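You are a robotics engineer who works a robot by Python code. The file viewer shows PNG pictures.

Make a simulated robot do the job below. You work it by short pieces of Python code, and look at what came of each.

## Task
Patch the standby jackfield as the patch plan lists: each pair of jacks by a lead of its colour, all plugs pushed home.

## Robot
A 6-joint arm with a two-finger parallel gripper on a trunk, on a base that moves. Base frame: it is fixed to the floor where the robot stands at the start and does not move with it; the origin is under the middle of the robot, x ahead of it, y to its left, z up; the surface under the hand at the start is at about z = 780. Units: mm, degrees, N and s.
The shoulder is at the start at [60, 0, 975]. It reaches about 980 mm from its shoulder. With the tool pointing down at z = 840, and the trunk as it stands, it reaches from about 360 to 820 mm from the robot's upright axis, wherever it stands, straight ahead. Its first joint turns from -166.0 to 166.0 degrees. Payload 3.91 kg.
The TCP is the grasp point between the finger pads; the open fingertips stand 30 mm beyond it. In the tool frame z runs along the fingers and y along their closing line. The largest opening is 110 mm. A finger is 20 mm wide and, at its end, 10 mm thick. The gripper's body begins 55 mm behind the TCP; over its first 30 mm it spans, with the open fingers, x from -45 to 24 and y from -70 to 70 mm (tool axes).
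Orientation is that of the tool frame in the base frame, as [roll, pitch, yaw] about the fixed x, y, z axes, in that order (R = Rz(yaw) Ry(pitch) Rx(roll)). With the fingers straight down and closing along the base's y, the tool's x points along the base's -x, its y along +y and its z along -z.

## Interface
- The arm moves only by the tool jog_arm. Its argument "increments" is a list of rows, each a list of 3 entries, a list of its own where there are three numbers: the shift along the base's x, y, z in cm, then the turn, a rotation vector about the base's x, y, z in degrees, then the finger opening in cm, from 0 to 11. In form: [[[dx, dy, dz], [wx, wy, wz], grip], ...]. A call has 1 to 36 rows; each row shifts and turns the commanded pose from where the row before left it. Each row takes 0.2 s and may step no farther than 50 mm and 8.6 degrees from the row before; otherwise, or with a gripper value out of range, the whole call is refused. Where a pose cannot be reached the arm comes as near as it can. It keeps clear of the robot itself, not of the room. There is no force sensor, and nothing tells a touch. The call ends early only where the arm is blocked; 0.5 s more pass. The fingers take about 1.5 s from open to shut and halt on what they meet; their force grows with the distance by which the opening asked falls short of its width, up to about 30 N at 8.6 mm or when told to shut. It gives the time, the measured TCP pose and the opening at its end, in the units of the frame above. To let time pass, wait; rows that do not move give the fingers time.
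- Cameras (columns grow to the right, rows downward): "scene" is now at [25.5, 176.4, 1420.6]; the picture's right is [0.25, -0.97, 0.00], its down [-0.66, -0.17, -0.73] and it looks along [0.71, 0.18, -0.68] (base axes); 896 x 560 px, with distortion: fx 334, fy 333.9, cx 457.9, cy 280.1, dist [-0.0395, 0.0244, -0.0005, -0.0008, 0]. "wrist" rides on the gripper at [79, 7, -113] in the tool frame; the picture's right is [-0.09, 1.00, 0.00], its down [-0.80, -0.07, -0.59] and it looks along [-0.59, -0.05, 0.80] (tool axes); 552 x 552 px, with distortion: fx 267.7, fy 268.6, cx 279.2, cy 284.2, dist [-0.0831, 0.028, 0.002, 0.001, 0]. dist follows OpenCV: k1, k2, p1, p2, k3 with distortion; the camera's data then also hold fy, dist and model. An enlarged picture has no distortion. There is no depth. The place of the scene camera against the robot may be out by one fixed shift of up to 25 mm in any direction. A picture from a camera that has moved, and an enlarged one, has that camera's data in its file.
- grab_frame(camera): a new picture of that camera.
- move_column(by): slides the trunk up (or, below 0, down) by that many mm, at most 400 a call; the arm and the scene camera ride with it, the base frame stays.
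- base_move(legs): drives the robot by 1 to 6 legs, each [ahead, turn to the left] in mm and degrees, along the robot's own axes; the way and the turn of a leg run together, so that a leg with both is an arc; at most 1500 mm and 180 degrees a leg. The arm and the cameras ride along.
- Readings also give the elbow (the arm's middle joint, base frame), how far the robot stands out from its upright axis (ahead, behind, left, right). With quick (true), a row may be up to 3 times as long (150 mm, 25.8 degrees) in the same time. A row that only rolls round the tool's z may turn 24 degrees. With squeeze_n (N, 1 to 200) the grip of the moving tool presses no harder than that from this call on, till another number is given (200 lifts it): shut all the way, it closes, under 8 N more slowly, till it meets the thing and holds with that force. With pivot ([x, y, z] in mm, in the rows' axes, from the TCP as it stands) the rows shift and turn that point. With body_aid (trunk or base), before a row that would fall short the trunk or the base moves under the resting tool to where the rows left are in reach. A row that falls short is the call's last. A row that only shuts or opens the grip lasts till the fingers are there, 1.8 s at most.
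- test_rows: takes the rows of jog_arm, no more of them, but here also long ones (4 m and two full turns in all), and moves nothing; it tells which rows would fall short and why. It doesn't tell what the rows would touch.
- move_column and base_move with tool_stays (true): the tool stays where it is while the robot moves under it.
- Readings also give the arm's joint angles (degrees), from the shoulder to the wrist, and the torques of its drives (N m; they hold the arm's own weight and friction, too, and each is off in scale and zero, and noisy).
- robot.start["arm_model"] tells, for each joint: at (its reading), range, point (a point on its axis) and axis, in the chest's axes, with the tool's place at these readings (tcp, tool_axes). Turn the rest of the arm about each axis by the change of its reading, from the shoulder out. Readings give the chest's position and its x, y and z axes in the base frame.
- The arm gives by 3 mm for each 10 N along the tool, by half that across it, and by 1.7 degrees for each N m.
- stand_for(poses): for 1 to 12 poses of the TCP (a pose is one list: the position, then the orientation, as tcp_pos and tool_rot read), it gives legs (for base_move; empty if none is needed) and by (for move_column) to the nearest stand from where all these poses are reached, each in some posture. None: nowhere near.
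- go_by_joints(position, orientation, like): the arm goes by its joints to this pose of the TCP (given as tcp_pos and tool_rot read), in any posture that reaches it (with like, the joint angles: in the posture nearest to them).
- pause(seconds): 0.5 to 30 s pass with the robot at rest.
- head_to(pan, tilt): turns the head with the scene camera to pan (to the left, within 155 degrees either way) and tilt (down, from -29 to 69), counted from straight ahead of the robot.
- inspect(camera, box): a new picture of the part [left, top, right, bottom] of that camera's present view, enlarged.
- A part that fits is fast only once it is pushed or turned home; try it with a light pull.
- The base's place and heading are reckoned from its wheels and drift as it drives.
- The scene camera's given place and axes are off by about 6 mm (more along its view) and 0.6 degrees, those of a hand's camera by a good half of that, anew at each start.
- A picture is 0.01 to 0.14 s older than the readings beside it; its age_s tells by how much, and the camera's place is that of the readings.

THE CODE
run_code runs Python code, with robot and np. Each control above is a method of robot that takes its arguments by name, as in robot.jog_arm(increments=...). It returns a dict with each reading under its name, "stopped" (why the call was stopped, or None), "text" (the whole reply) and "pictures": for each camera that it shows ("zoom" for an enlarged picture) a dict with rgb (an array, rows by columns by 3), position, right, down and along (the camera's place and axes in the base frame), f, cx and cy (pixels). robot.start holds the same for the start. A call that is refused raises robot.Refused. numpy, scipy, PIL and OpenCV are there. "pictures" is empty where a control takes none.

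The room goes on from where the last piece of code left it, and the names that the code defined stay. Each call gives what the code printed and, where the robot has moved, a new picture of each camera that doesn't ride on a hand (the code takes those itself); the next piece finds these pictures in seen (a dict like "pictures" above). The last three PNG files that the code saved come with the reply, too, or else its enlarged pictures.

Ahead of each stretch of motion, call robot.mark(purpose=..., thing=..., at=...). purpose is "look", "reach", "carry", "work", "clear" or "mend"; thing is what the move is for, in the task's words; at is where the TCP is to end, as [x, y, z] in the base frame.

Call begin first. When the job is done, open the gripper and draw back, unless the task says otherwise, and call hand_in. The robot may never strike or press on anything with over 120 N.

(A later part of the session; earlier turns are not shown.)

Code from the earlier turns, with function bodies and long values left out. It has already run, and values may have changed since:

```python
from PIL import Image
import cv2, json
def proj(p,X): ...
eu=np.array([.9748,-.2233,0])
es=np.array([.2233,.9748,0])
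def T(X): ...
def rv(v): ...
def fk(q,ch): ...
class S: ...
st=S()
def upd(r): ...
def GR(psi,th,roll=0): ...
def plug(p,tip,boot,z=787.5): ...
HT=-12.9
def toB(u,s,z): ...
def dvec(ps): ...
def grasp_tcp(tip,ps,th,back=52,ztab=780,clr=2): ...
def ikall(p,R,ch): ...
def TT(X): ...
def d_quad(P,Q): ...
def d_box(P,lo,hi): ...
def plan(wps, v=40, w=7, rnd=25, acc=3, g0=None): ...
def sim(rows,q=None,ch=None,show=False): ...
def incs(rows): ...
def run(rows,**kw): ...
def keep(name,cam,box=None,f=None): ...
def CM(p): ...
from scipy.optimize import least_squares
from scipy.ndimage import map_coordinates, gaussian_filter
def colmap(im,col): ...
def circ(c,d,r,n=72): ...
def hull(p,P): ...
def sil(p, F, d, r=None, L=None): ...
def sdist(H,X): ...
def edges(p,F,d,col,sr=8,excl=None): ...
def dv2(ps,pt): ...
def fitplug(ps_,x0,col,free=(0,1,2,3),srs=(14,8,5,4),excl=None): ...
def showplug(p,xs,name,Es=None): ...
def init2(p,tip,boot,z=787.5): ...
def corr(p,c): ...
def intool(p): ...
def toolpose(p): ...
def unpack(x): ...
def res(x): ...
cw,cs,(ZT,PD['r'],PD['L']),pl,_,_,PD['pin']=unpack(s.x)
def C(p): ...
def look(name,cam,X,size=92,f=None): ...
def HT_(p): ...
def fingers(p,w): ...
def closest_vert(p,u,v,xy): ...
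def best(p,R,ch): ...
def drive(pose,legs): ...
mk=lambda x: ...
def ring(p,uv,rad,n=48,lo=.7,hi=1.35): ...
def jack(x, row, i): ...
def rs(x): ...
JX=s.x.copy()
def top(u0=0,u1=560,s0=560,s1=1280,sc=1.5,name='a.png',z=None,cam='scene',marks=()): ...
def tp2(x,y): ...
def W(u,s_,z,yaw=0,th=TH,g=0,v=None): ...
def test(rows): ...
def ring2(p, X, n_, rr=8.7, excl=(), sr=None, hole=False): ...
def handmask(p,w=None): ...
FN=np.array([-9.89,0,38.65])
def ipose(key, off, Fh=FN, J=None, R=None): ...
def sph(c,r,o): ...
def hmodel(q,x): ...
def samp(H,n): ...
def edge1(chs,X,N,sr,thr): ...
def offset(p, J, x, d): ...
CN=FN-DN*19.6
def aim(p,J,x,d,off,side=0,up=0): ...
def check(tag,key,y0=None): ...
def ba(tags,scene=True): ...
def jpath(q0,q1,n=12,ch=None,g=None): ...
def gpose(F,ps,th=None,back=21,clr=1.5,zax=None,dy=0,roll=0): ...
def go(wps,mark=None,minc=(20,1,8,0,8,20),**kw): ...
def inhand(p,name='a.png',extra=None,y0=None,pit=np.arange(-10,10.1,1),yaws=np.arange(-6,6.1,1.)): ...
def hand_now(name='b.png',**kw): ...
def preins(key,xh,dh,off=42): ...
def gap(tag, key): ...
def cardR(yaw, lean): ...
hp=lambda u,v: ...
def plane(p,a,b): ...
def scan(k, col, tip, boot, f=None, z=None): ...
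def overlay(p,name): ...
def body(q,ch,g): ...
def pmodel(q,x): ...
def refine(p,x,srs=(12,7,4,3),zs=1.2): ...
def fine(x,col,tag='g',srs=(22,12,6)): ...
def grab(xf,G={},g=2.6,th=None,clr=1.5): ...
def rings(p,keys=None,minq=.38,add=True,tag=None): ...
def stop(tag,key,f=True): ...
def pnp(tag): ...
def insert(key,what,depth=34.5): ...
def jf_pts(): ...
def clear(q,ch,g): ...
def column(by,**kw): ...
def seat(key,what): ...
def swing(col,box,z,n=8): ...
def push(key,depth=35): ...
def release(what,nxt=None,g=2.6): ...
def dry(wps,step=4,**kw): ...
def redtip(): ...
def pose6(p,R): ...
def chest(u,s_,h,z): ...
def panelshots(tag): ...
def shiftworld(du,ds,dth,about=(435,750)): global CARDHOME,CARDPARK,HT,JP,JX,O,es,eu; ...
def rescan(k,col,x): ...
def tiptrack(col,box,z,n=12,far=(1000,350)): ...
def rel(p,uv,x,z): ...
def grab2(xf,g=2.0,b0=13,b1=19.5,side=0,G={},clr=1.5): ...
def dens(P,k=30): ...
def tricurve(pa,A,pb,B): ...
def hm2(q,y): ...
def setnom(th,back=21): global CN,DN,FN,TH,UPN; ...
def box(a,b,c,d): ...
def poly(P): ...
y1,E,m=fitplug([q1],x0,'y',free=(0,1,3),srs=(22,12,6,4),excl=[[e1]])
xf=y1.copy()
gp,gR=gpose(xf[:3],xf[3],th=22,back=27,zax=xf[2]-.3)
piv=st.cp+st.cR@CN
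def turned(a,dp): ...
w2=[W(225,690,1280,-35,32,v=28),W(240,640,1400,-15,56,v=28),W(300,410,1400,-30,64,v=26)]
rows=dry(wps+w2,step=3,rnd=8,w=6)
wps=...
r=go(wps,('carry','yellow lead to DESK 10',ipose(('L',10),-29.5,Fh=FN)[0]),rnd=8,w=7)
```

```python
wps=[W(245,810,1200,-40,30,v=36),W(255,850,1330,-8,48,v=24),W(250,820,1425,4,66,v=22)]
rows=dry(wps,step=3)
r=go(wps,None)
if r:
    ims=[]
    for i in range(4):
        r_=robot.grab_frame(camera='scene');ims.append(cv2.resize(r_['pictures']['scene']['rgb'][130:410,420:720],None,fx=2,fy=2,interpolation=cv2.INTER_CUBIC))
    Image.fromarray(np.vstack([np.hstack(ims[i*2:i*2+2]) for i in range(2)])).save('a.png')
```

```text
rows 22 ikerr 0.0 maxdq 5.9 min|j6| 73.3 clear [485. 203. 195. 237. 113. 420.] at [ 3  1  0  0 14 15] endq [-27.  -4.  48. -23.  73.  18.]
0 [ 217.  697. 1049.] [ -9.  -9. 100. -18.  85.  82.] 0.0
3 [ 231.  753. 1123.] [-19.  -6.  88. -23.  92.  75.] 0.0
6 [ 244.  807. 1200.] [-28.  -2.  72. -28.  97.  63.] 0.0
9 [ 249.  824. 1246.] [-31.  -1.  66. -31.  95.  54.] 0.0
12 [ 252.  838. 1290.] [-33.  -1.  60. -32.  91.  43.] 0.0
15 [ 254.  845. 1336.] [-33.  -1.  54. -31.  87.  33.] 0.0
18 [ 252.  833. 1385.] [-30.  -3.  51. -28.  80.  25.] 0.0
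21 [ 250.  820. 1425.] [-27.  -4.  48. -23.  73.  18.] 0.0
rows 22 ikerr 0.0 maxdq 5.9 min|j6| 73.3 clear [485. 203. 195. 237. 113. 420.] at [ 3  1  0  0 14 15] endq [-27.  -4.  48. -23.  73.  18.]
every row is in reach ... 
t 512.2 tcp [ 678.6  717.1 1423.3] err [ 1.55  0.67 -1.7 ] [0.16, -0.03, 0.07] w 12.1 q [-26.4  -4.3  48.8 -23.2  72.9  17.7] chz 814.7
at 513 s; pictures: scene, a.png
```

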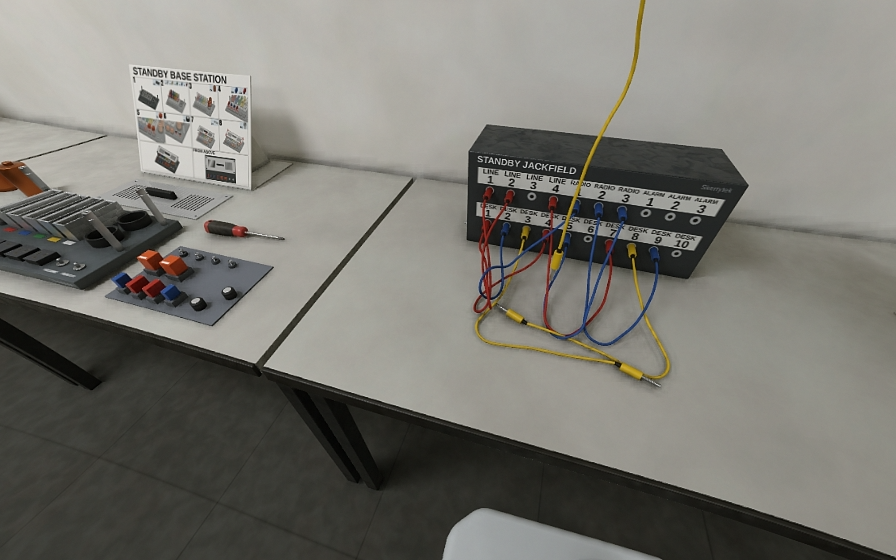

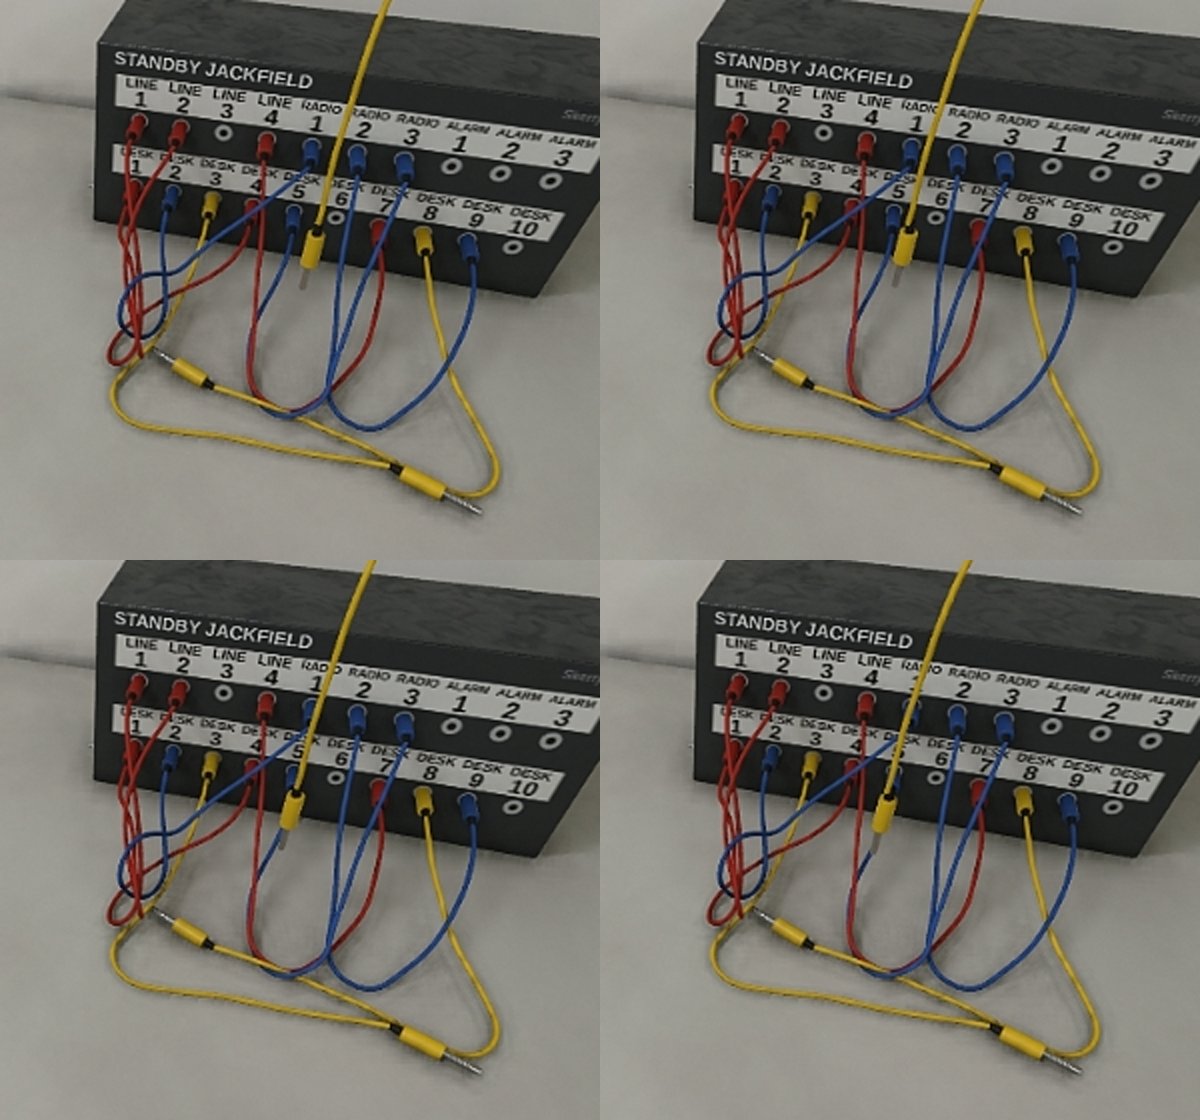

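```python
wps=[W(245,600,1420,-12,66,v=30),W(235,380,1400,-36,64,v=24),W(232,355,1350,-38,56,v=16),W(258,405,1240,-26,40,v=28),W(292,480,1100,-12,28,v=32)]
rows=dry(wps,step=3)
r=go(wps,None,acc=4)
if r:
    ims=[]
    for i in range(4):
        r_=robot.grab_frame(camera='scene');ims.append(r_['pictures']['scene']['rgb'][160:560,480:896])
    Image.fromarray(np.vstack([np.hstack(ims[i*2:i*2+2]) for i in range(2)])).save('a.png')
```

```text
rows 32 ikerr 0.0 maxdq 6.2 min|j6| 67.6 clear [276. 156. 211. 289. 110. 388.] at [26 31 31 31 19 31] endq [ 31.  -1.  87.   9.  68. -18.]
0 [ 250.  809. 1425.] [-25.  -5.  49. -22.  73.  17.] 0.0
3 [ 248.  726. 1423.] [-10.  -8.  53. -14.  71.  11.] 0.0
6 [ 246.  637. 1421.] [ 9. -9. 54. -2. 69.  2.] 0.0
9 [ 243.  559. 1416.] [23. -7. 53.  4. 69. -3.] 0.0
12 [ 240.  489. 1410.] [32. -4. 51.  6. 68. -5.] 0.0
15 [ 237.  418. 1403.] [40.  0. 47.  6. 68. -5.] 0.0
18 [ 234.  373. 1379.] [44.  3. 46.  5. 70. -4.] 0.0
21 [ 236.  365. 1335.] [45.  3. 52.  5. 71. -6.] 0.0
24 [ 253.  395. 1262.] [ 42.   1.  63.   8.  74. -11.] 0.0
27 [ 272.  436. 1183.] [ 37.  -1.  76.   8.  71. -15.] 0.0
30 [ 290.  476. 1108.] [ 32.  -1.  86.   9.  68. -18.] 0.0
rows 33 ikerr 0.0 maxdq 6.2 min|j6| 67.6 clear [276. 156. 211. 289. 110. 388.] at [26 32 32 32 19 32] endq [ 31.  -1.  87.   9.  68. -18.]
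every row is in reach ... 
t 521.9 tcp [ 639.9  374.8 1098.9] err [ 0.8  -1.14 -1.1 ] [0.12, -0.17, -0.01] w 12.1 q [ 31.3  -1.3  87.2   8.9  67.3 -18.6] chz 814.7
at 522 s; pictures: scene, a.png
```

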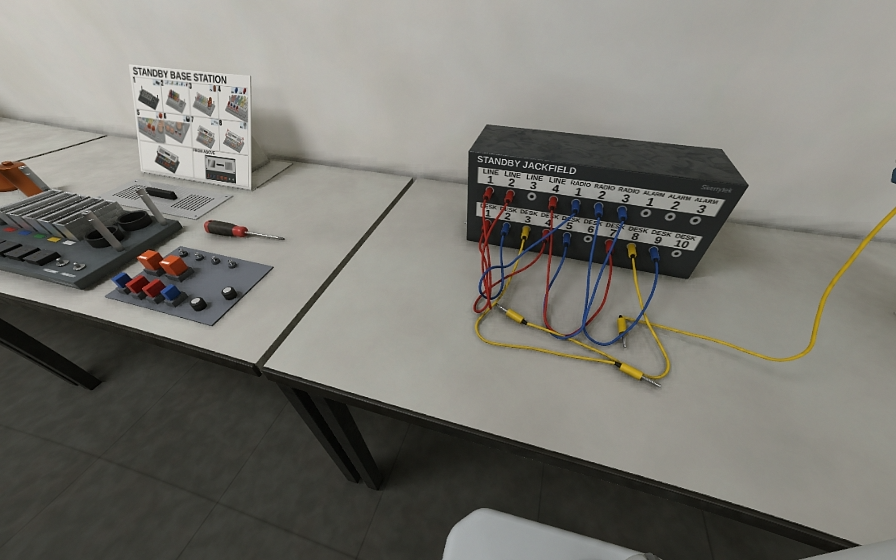

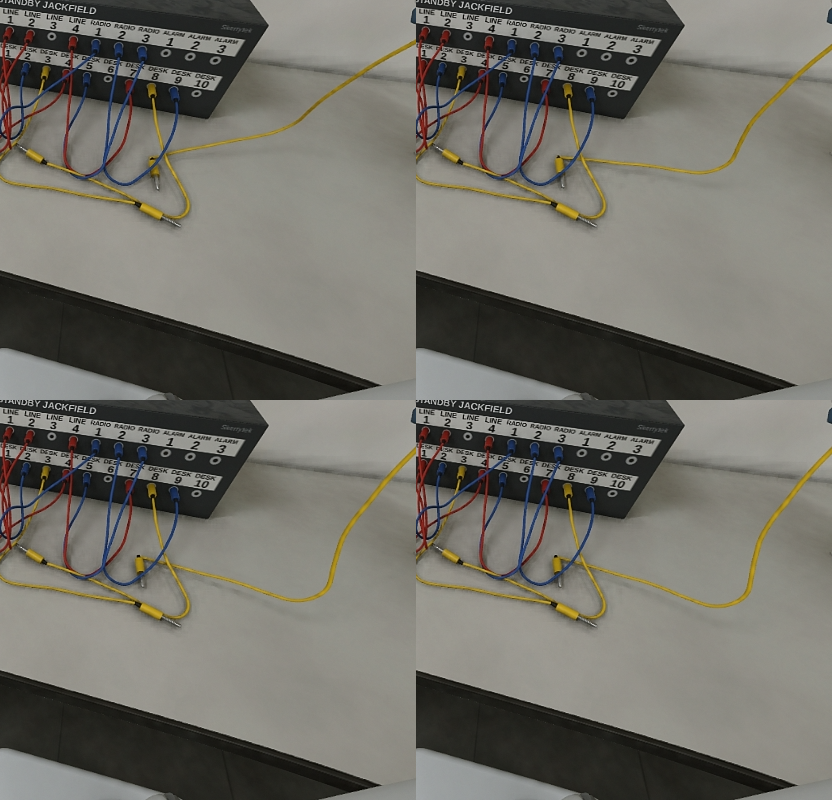

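```python
look('z','scene',toB(250,670,ZT+5),90,'a.png');top(60,460,260,900,sc=2.0,name='b.png');xh,dh=hand_now('c.png',pit=np.arange(-4,4.1,1))
```

```text
hand [-0.55  0.1  -0.25  0.86 -0.19]
at 525 s; pictures: a.png, b.png, c.png
```

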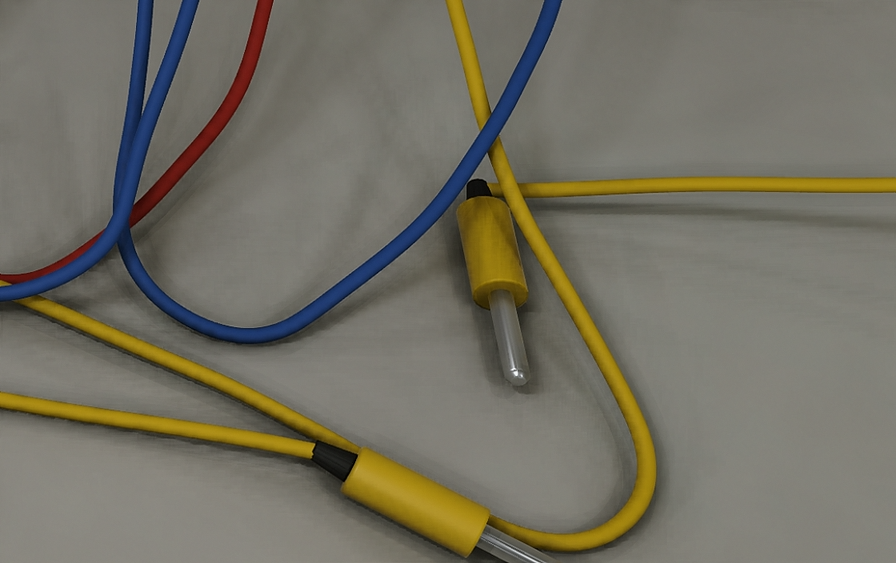

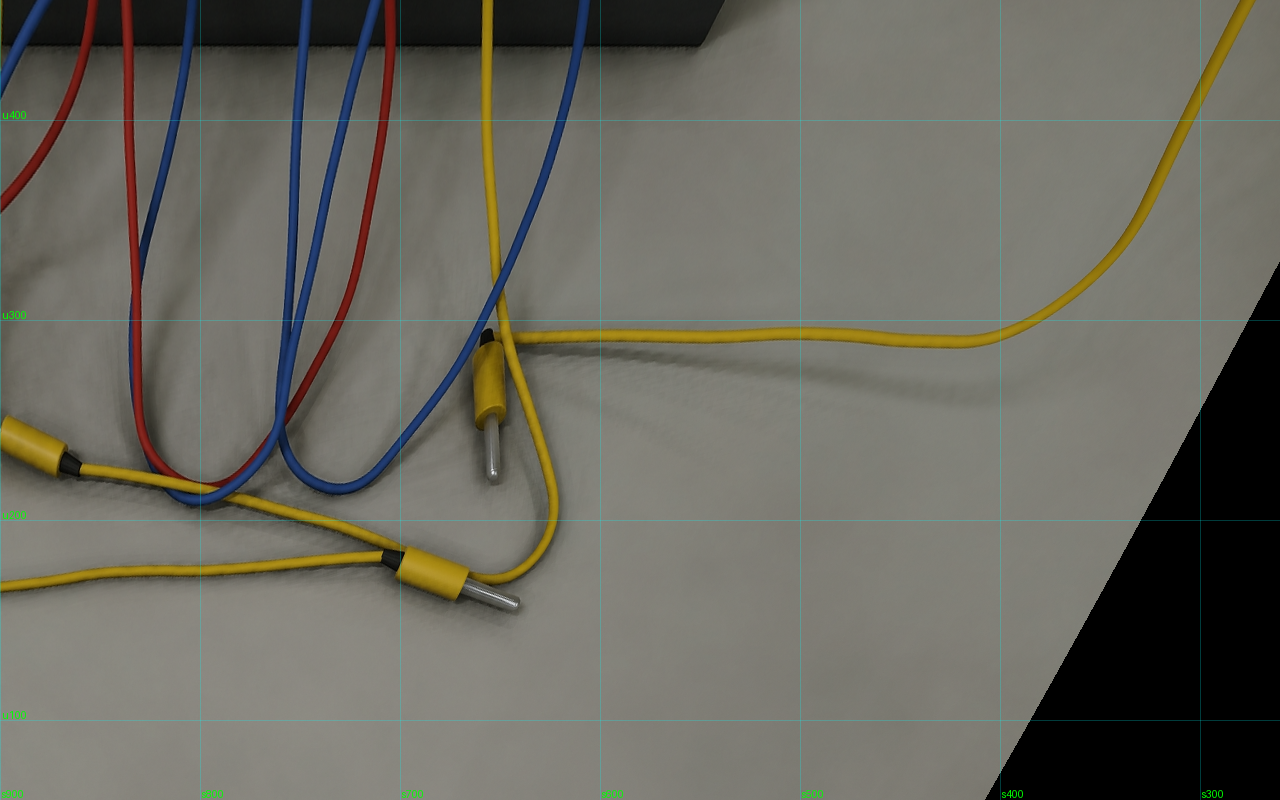

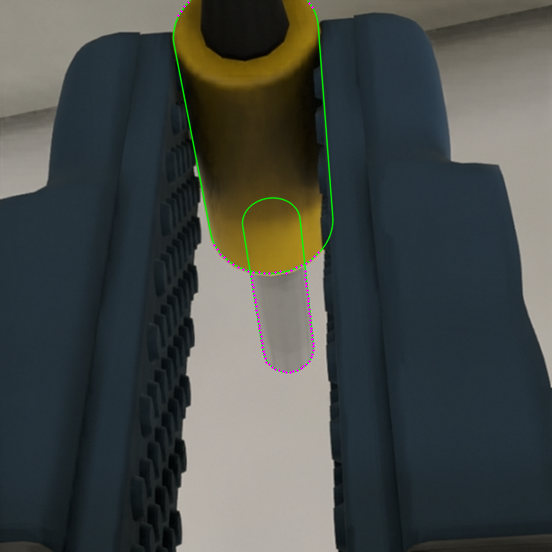

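```python
wps=[W(320,305,1095,-18,30,v=30),W(262,290,1195,-24,32,v=16)]
r=go(wps,('mend','free plug of the yellow lead back onto the free table',wps[-1][0]))
if r: top(60,460,260,1000,sc=1.8,name='a.png');keep('s0','scene',f='b.png');
```

```text
rows 15 ikerr 0.0 maxdq 4.0 min|j6| 67.3 clear [131. 159. 210. 286.  98. 365.] at [8 0 1 4 7 5] endq [ 51.  16.  50.  13.  84. -23.]
every row is in reach ... 
t 528.3 tcp [ 567.   198.6 1195.1] err [1.13 0.54 0.1 ] [0.25, 0.19, -0.05] w 12.1 q [ 51.1  16.4  50.4  13.   84.  -23.1] chz 814.7
at 530 s; pictures: scene, a.png, b.png
```

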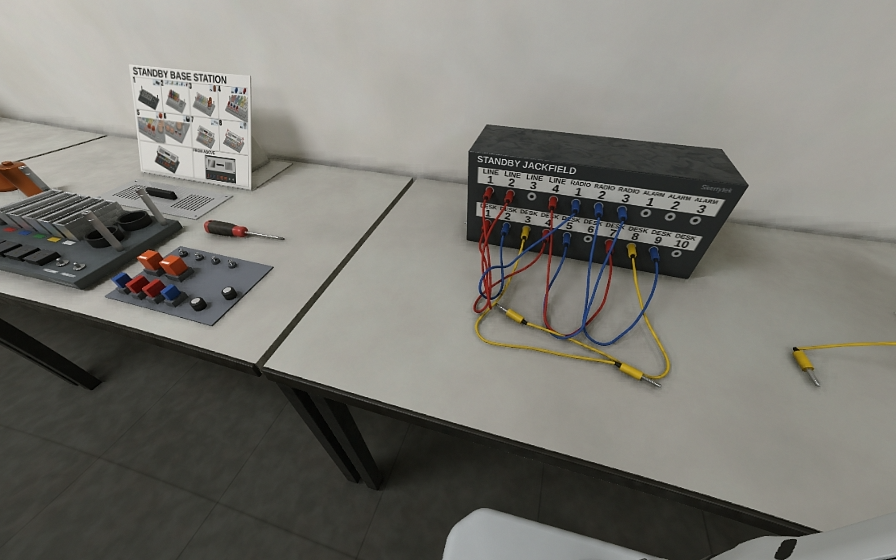

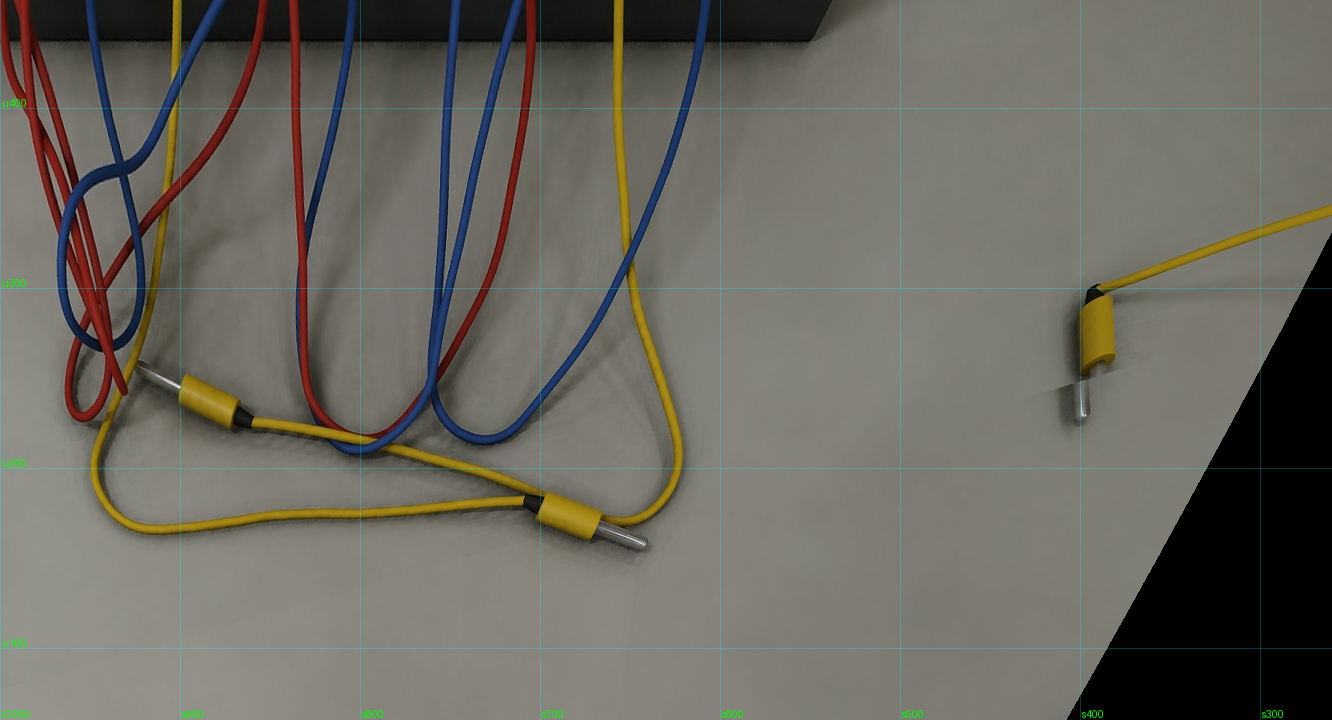

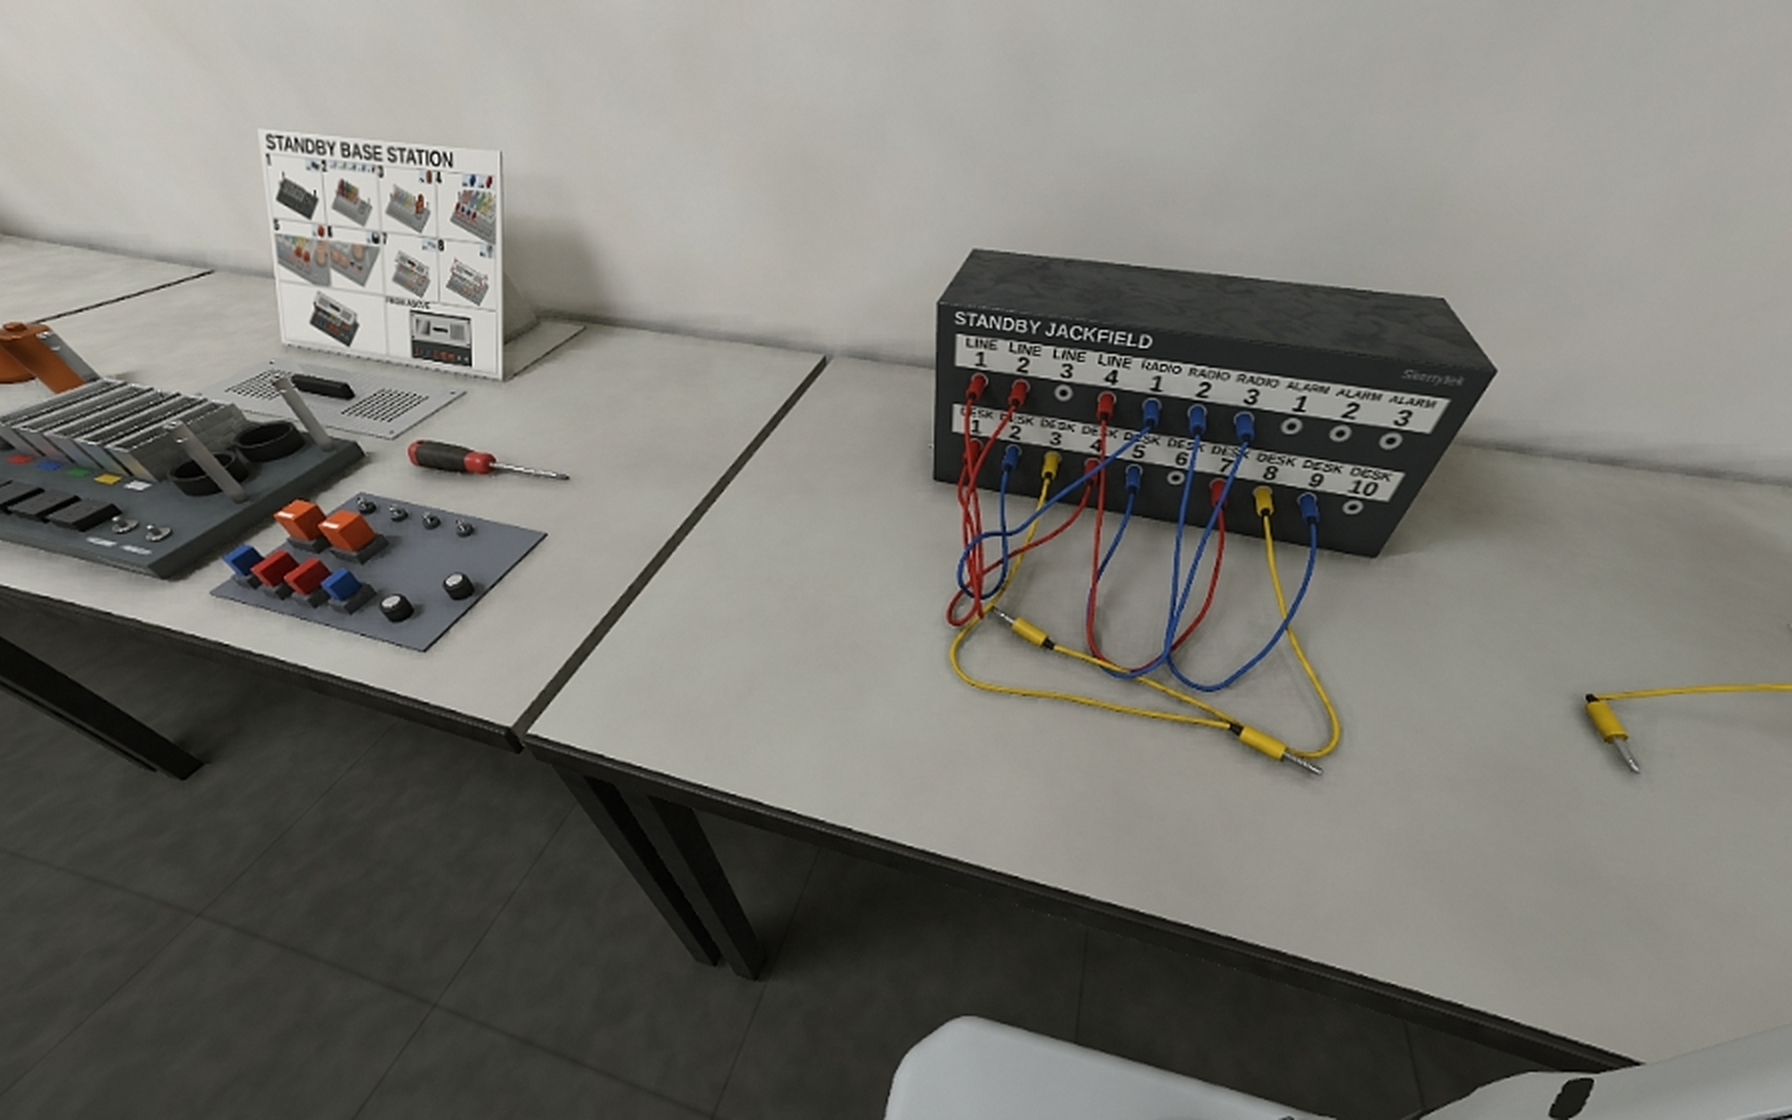

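```python
xh,dh=hand_now(pit=np.arange(-4,4.1,1));yY=st.y.copy()
p_,R_=preins(('L',10),xh,dh);print(T(p_))
ph=p_+dvec(JX[3])*(42+30.6);qh=best(ph,R_,st.ch);print('home',qh,clear(qh,st.ch,1.2),clear(qh,st.ch,2.6))
wps=[W(420,350,1150,-16,32,v=30),W(430,440,1010,-8,26,v=32),W(350,545,905,0,22,v=32),(p_+[0,0,16]-dvec(HT)*10,R_,0,24),(p_,R_,0,20)]
rows=dry(wps,step=2);test(rows)
```

```text
hand [-0.61  0.1  -0.19  0.84 -0.14]
[333.86 597.11 867.6 ]
home [ 13.34  14.67 102.57   6.66  40.51 -15.45] [378.89   7.65   7.46  56.08  93.63 277.46] [378.89   7.64   7.46  56.08  93.63 277.46]
rows 22 ikerr 0.0 maxdq 7.3 min|j6| 37.8 clear [162.  46.  42.  56.  81. 254.] at [ 0 15 15 21  6 10] endq [ 15.   5. 115.   8.  38. -19.]
0 [ 272.  294. 1192.] [ 50.  17.  50.  13.  84. -23.] 0.0
2 [ 319.  312. 1179.] [ 45.  20.  48.  11.  82. -20.] 0.0
4 [ 371.  332. 1164.] [ 40.  24.  43.  10.  82. -18.] 0.0
6 [ 414.  354. 1142.] [ 36.  28.  42.  10.  80. -17.] 0.0
8 [ 424.  386. 1094.] [ 33.  24.  56.   9.  73. -19.] 0.0
10 [ 427.  419. 1042.] [ 30.  21.  67.   9.  66. -20.] 0.0
12 [418. 455. 996.] [ 27.  18.  79.   9.  60. -21.] 0.0
14 [390. 493. 957.] [ 25.  13.  91.   9.  54. -23.] 0.0
16 [360. 532. 919.] [ 22.   9. 102.  10.  48. -24.] 0.0
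18 [339. 568. 895.] [ 19.   6. 110.   9.  43. -22.] 0.0
20 [333. 593. 873.] [ 16.   5. 114.   8.  39. -19.] 0.0
every row is in reach ...
at 530 s; pictures: scene, b.png
```

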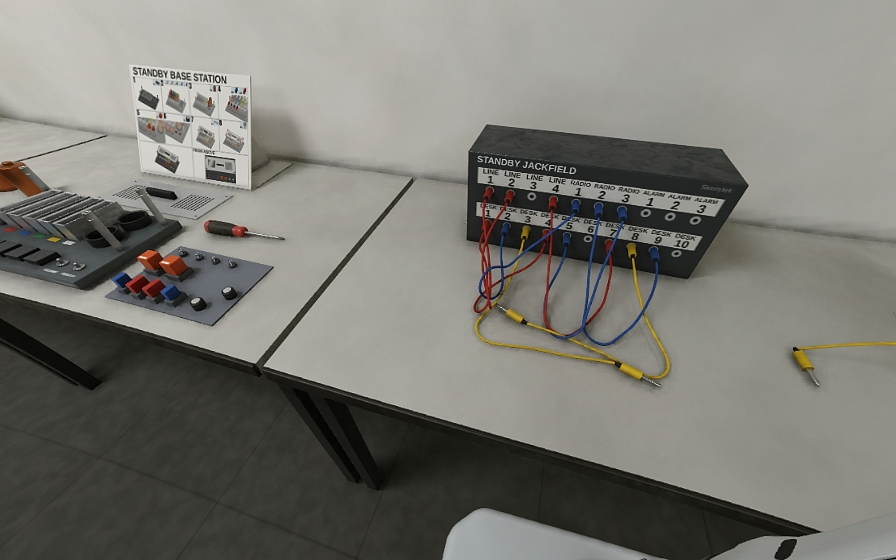

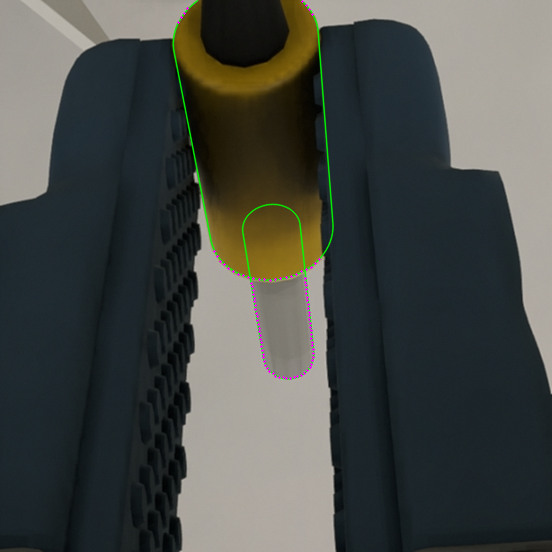

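```python
r=go(wps,('carry','yellow lead to DESK 10',ph))
if r: check('L10a',('L',10),y0=yY);keep('w0','wrist',f='b.png')
```

```text
rows 22 ikerr 0.0 maxdq 7.3 min|j6| 37.8 clear [162.  46.  42.  56.  81. 254.] at [ 0 15 15 21  6 10] endq [ 15.   5. 115.   8.  38. -19.]
every row is in reach ... 
t 535.2 tcp [708.5 480.5 868.2] err [1.58 0.38 0.6 ] [-0.06, 0.15, -0.18] w 12.1 q [ 15.3   5.3 114.9   8.   37.9 -18.4] chz 814.7
pnp [ 0.5   0.89  0.7   0.15 -0.04 -0.01] 0.13 3 hand [-0.94  0.17  0.48  1.16 -0.2 ] tip off [-41.56  -0.65   1.14] dir [-0.14 -0.53]
at 535 s; pictures: scene, a.png, b.png
```

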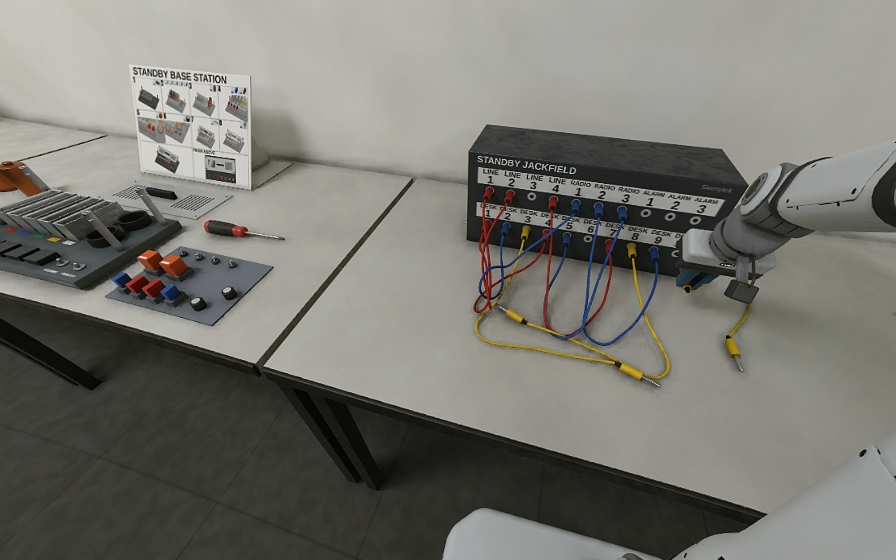

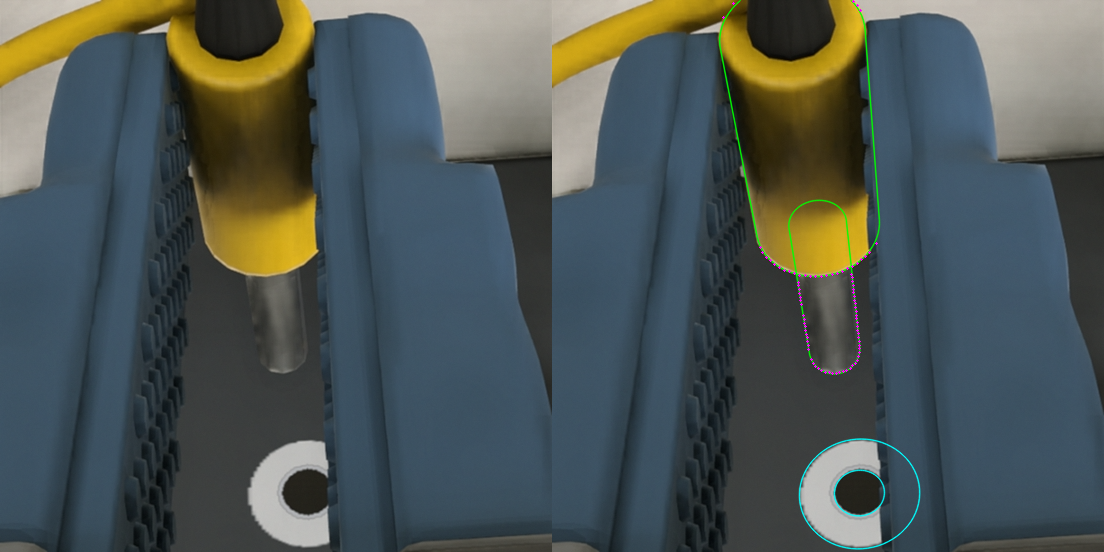

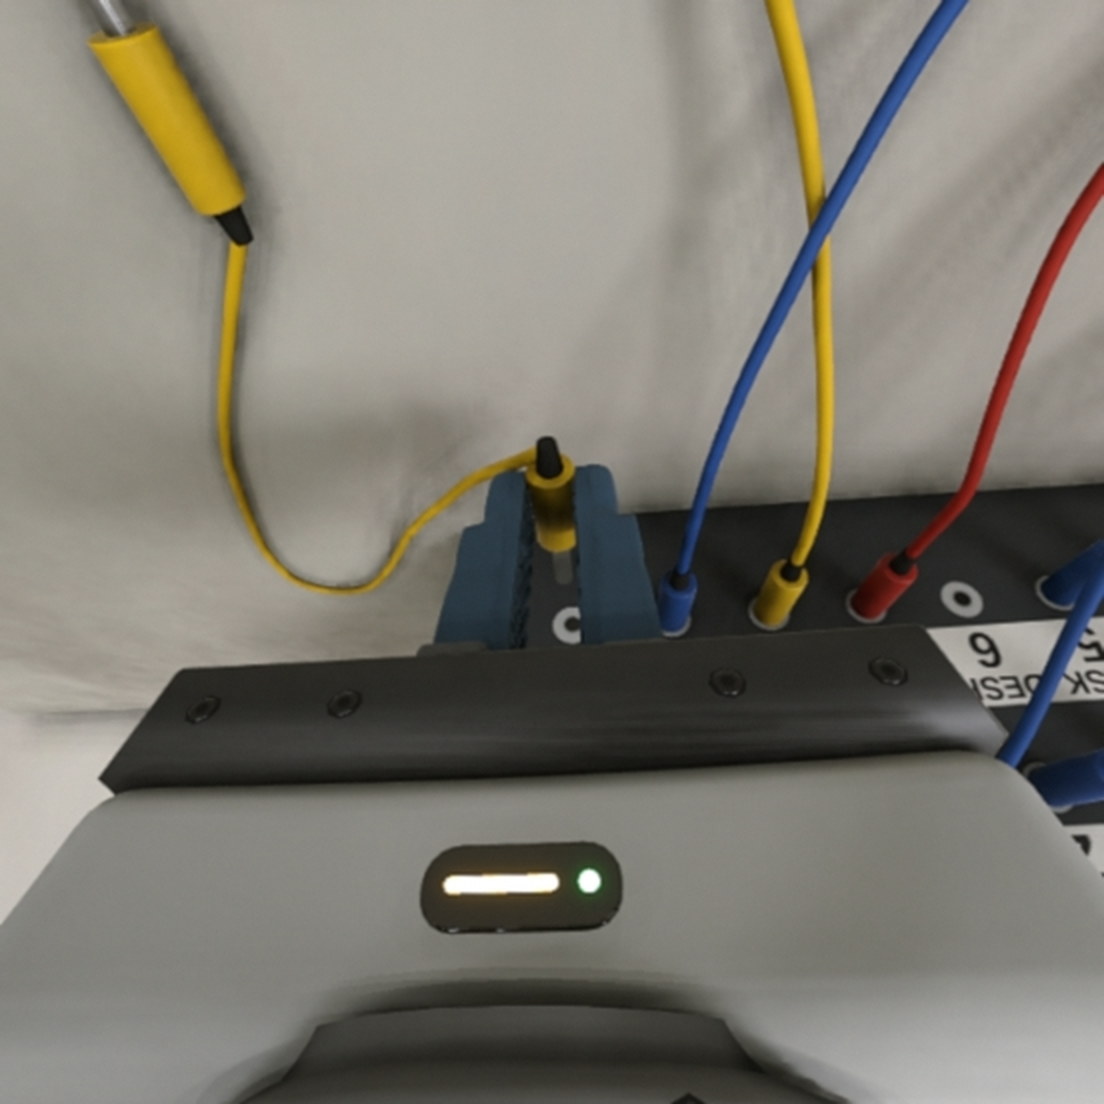

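```python
key=('L',10);what='yellow plug in DESK 10'
okk=insert(key,what,depth=33.2)
if okk and st.gap<1.3 and st.lag<13:
    release(what);print('released',gap('gL10x',key));Image.fromarray(np.hstack([np.array(Image.open('a.png')),st.ps[0]['rgb']])).save('a.png')
else: print('STILL HOLDING')
keep('w0','wrist',f='b.png')
top(60,460,330,1030,sc=2.0,name='c.png');
```

```text
t 536.9 tcp [743.6 470.4 865.2] err [-0.2  -1.32 -0.72] [0.24, -0.19, 0.15] w 12.1 q [ 14.4  10.1 109.5   8.5  37.7 -18.3] chz 814.7
pnp [-0.63  0.35 -0.54  0.13 -0.03 -0.01] 0.01 2 hand [-0.8   0.06  0.36  1.16 -0.08] tip off [-3.47  0.3  -0.78] dir [0.38 0.27]
stopped None lag 3.8 F 18.7 -0.4 -7.3 gap -0.34 1 w 12.1
released (np.float64(-0.08875822067720053), 1)
at 539 s; pictures: scene, a.png, b.png, c.png
```

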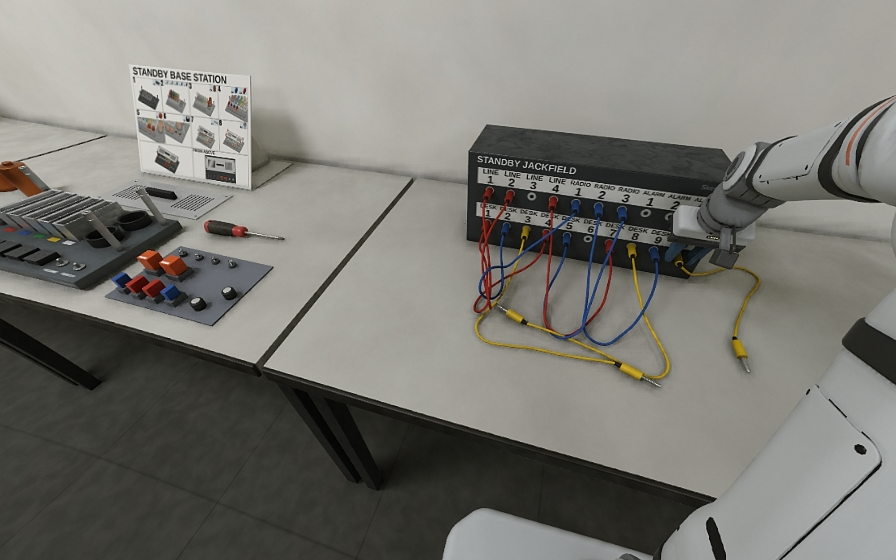

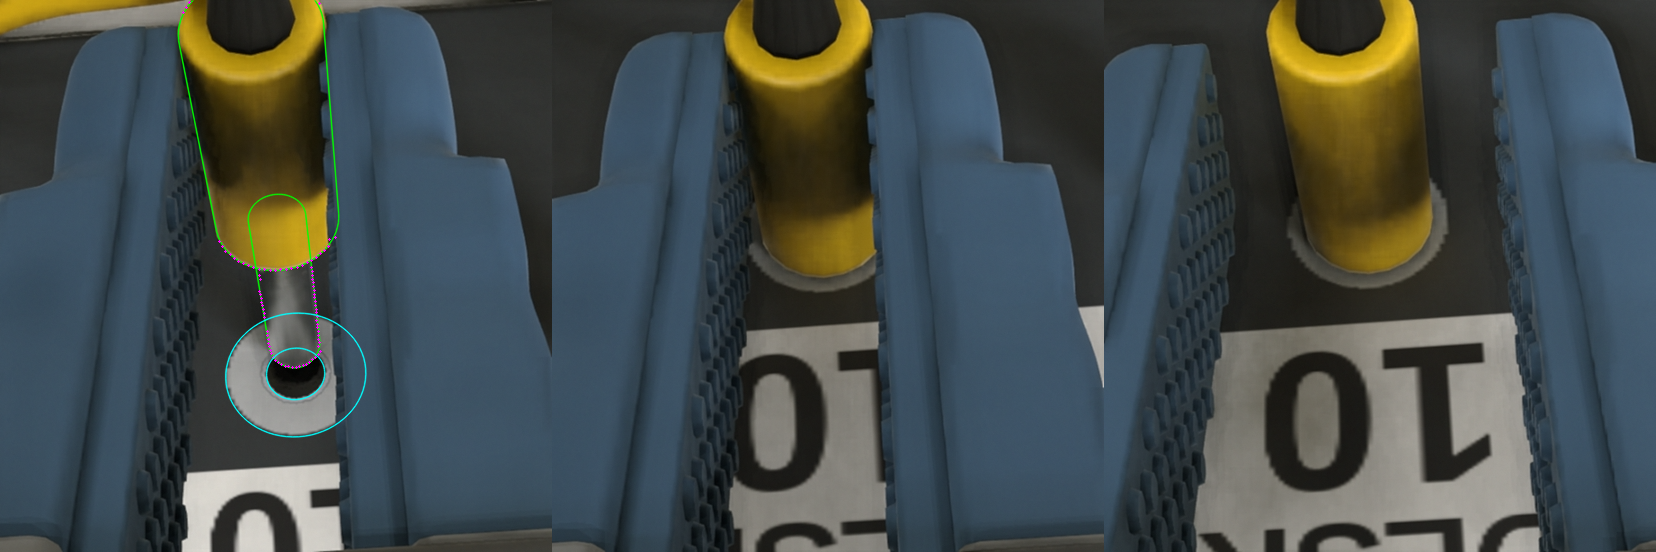

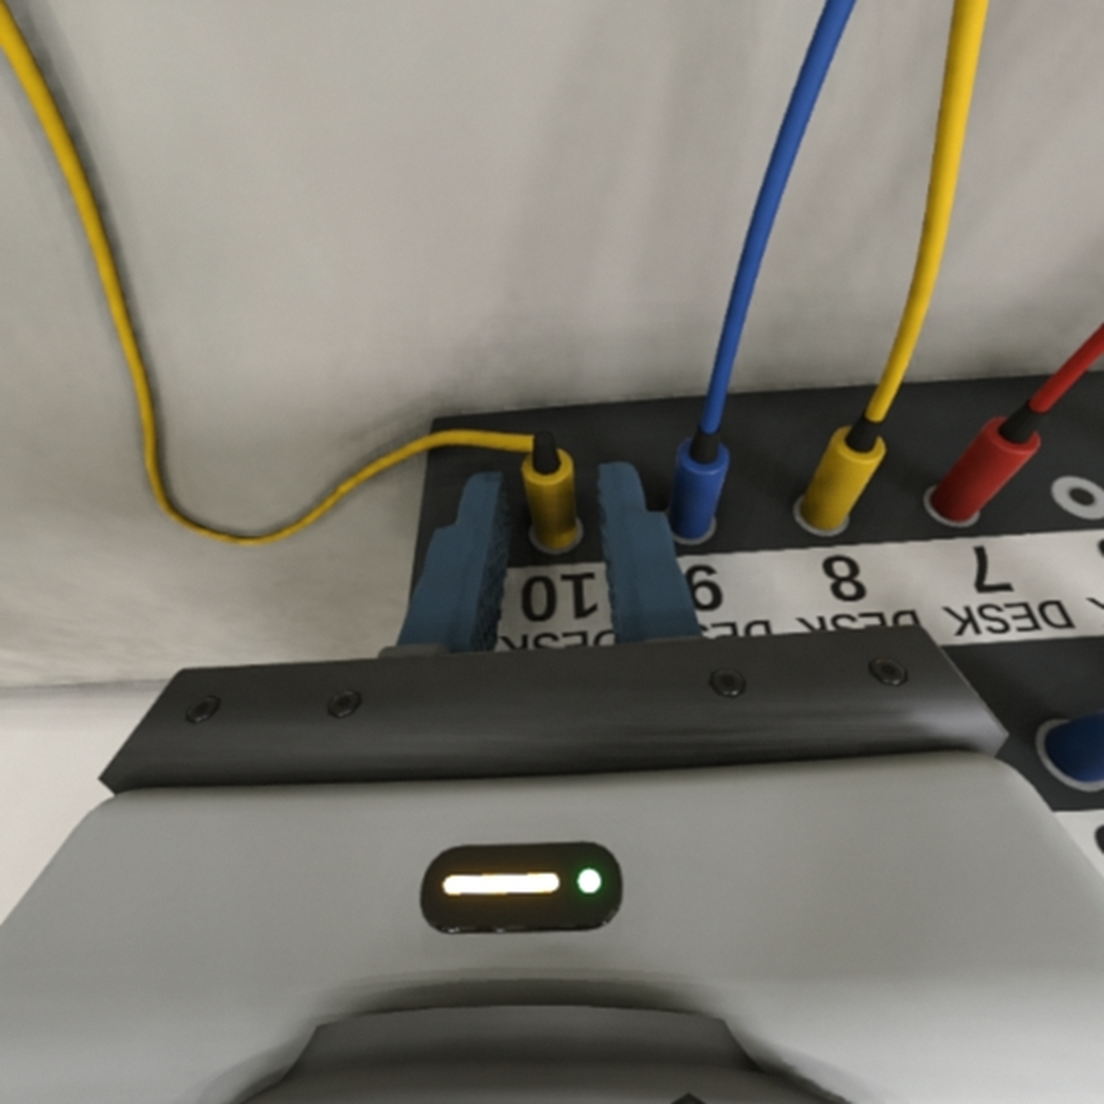

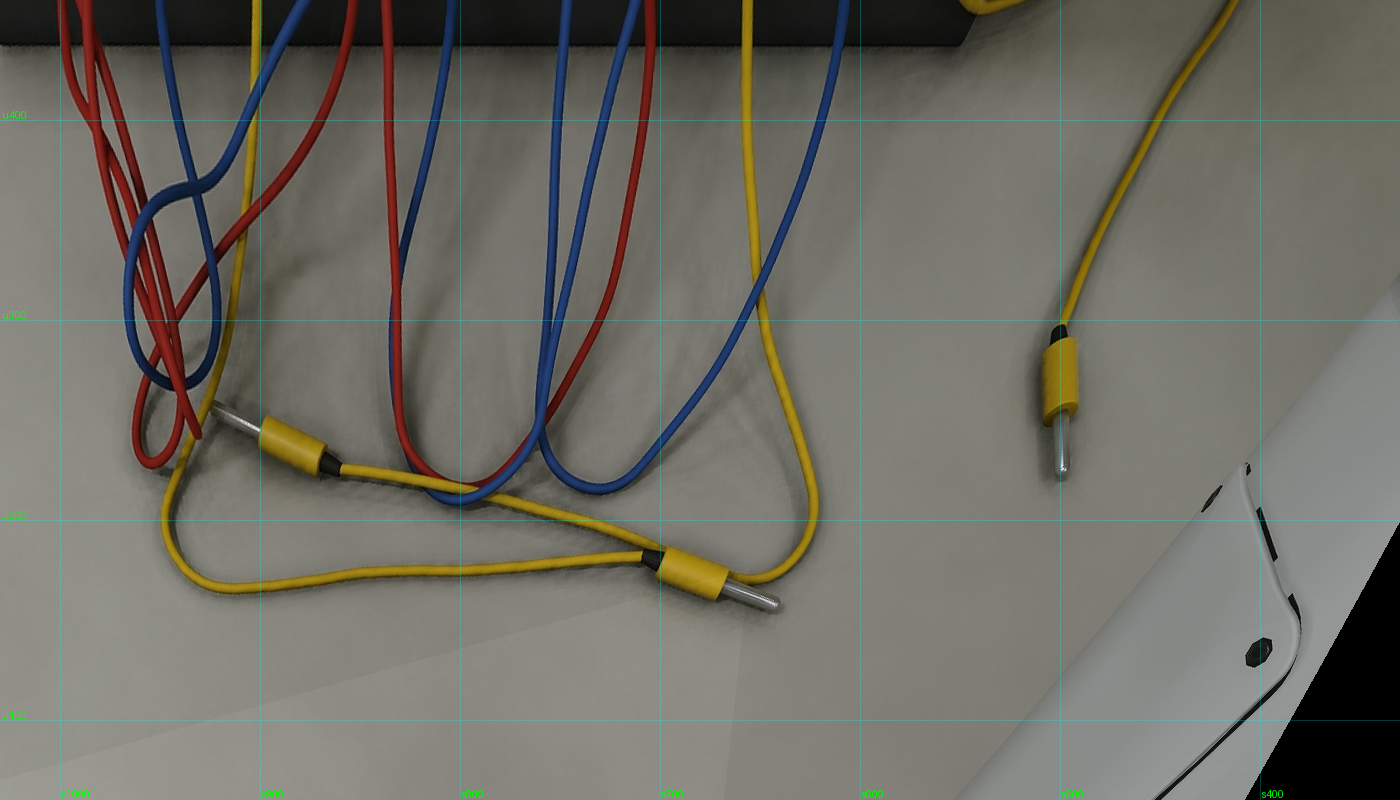

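```python
def gapview(cam,key,size=60,show=None):
    n=dvec(JX[3]);J=jack(JX,*key);p=look('t',cam,J-n*10,size);q=C(p)
    chs=[gaussian_filter(p['rgb'][...,k].astype(float),1.) for k in range(3)];a=dvec(JX[3]+90);up=np.array([0,0,1.])
    ax=proj(q,J+n*10)[0]-proj(q,J-n*10)[0];ax/=np.linalg.norm(ax);sc=q['f']/np.linalg.norm(J-q['position'])
    y=np.zeros(3)
    for sr in(2.2*sc,1.0*sc,.6*sc):
        Jc=J+a*y[0]+up*y[1]
        Xr,Nr=samp(hull(q,circ(Jc,n,8.7)),120);ok=(sdist(sil(q,Jc-n*y[2],n),Xr)>1.2*sc)
        g=gaussian_filter(p['rgb'].astype(float).min(2),1.);Er=[]
        for X,N in zip(Xr[ok],Nr[ok]):
            o=np.arange(-sr,sr,.25);Y=X+o[:,None]*N;pf=map_coordinates(g,[Y[:,1],Y[:,0]],order=1);gr=-np.gradient(pf);i=np.argmax(gr)
            if 1<i<len(o)-2 and pf[:i+1].max()-pf[i:].min()>20: Er.append(Y[i])
        Er=np.array(Er)
        y[:2]=least_squares(lambda v:np.r_[sdist(hull(q,circ(J+a*v[0]+up*v[1],n,8.7)),Er)/sc,v*.03],y[:2],loss='cauchy',f_scale=.2).x
    Jc=J+a*y[0]+up*y[1];col=COL[key]
    x,E,m=fitplug([q],np.r_[Jc,JX[3],0],col,free=(0,),srs=(1,)) if False else (None,None,None)
    g_=0.
    for sr in(2.2*sc,1.0*sc,.6*sc):
        E=edges(q,Jc-n*g_,n,col,sr);E=E[(E-proj(q,Jc-n*4)[0])@ax>2.5*sc]
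        g_=least_squares(lambda v:sdist(sil(q,Jc-n*v[0],n),E)/sc,[g_],loss='cauchy',f_scale=.2).x[0]
    im=p['rgb'].copy()
    for H,c in((sil(q,Jc-n*g_,n),(0,255,0)),(hull(q,circ(Jc,n,8.7)),(0,255,255))): cv2.polylines(im,[np.round(H*16).astype(np.int32)],True,c,1,cv2.LINE_AA,4)
    return round(g_,2),y[:2].round(1),len(Er),len(E),p['rgb'],im
COL={('L',1):'r',('L',2):'b',('L',3):'y',('L',4):'r',('L',5):'b',('L',7):'r',('L',8):'y',('L',9):'b',('L',10):'y',('U',1):'r',('U',2):'r',('U',4):'r',('U',5):'b',('U',6):'b',('U',7):'b',('U',8):'y',('U',9):'y',('U',10):'y'}
ims=[]
for k in(('L',10),('L',9),('L',8),('L',7)):
    o=gapview('wrist',k,80);print(k,o[:4]);ims.append(np.vstack([o[4],o[5]]))
Image.fromarray(np.hstack(ims)).resize((1656,828)).save('a.png')
```

```text
('L', 10) (np.float64(0.19), array([1.9, 0.1]), 69, 28)
('L', 9) (np.float64(0.18), array([1.9, 0.2]), 53, 21)
('L', 8) (np.float64(0.3), array([2. , 0.5]), 74, 27)
('L', 7) (np.float64(0.25), array([2. , 0.6]), 75, 26)
at 539 s; pictures: a.png
```

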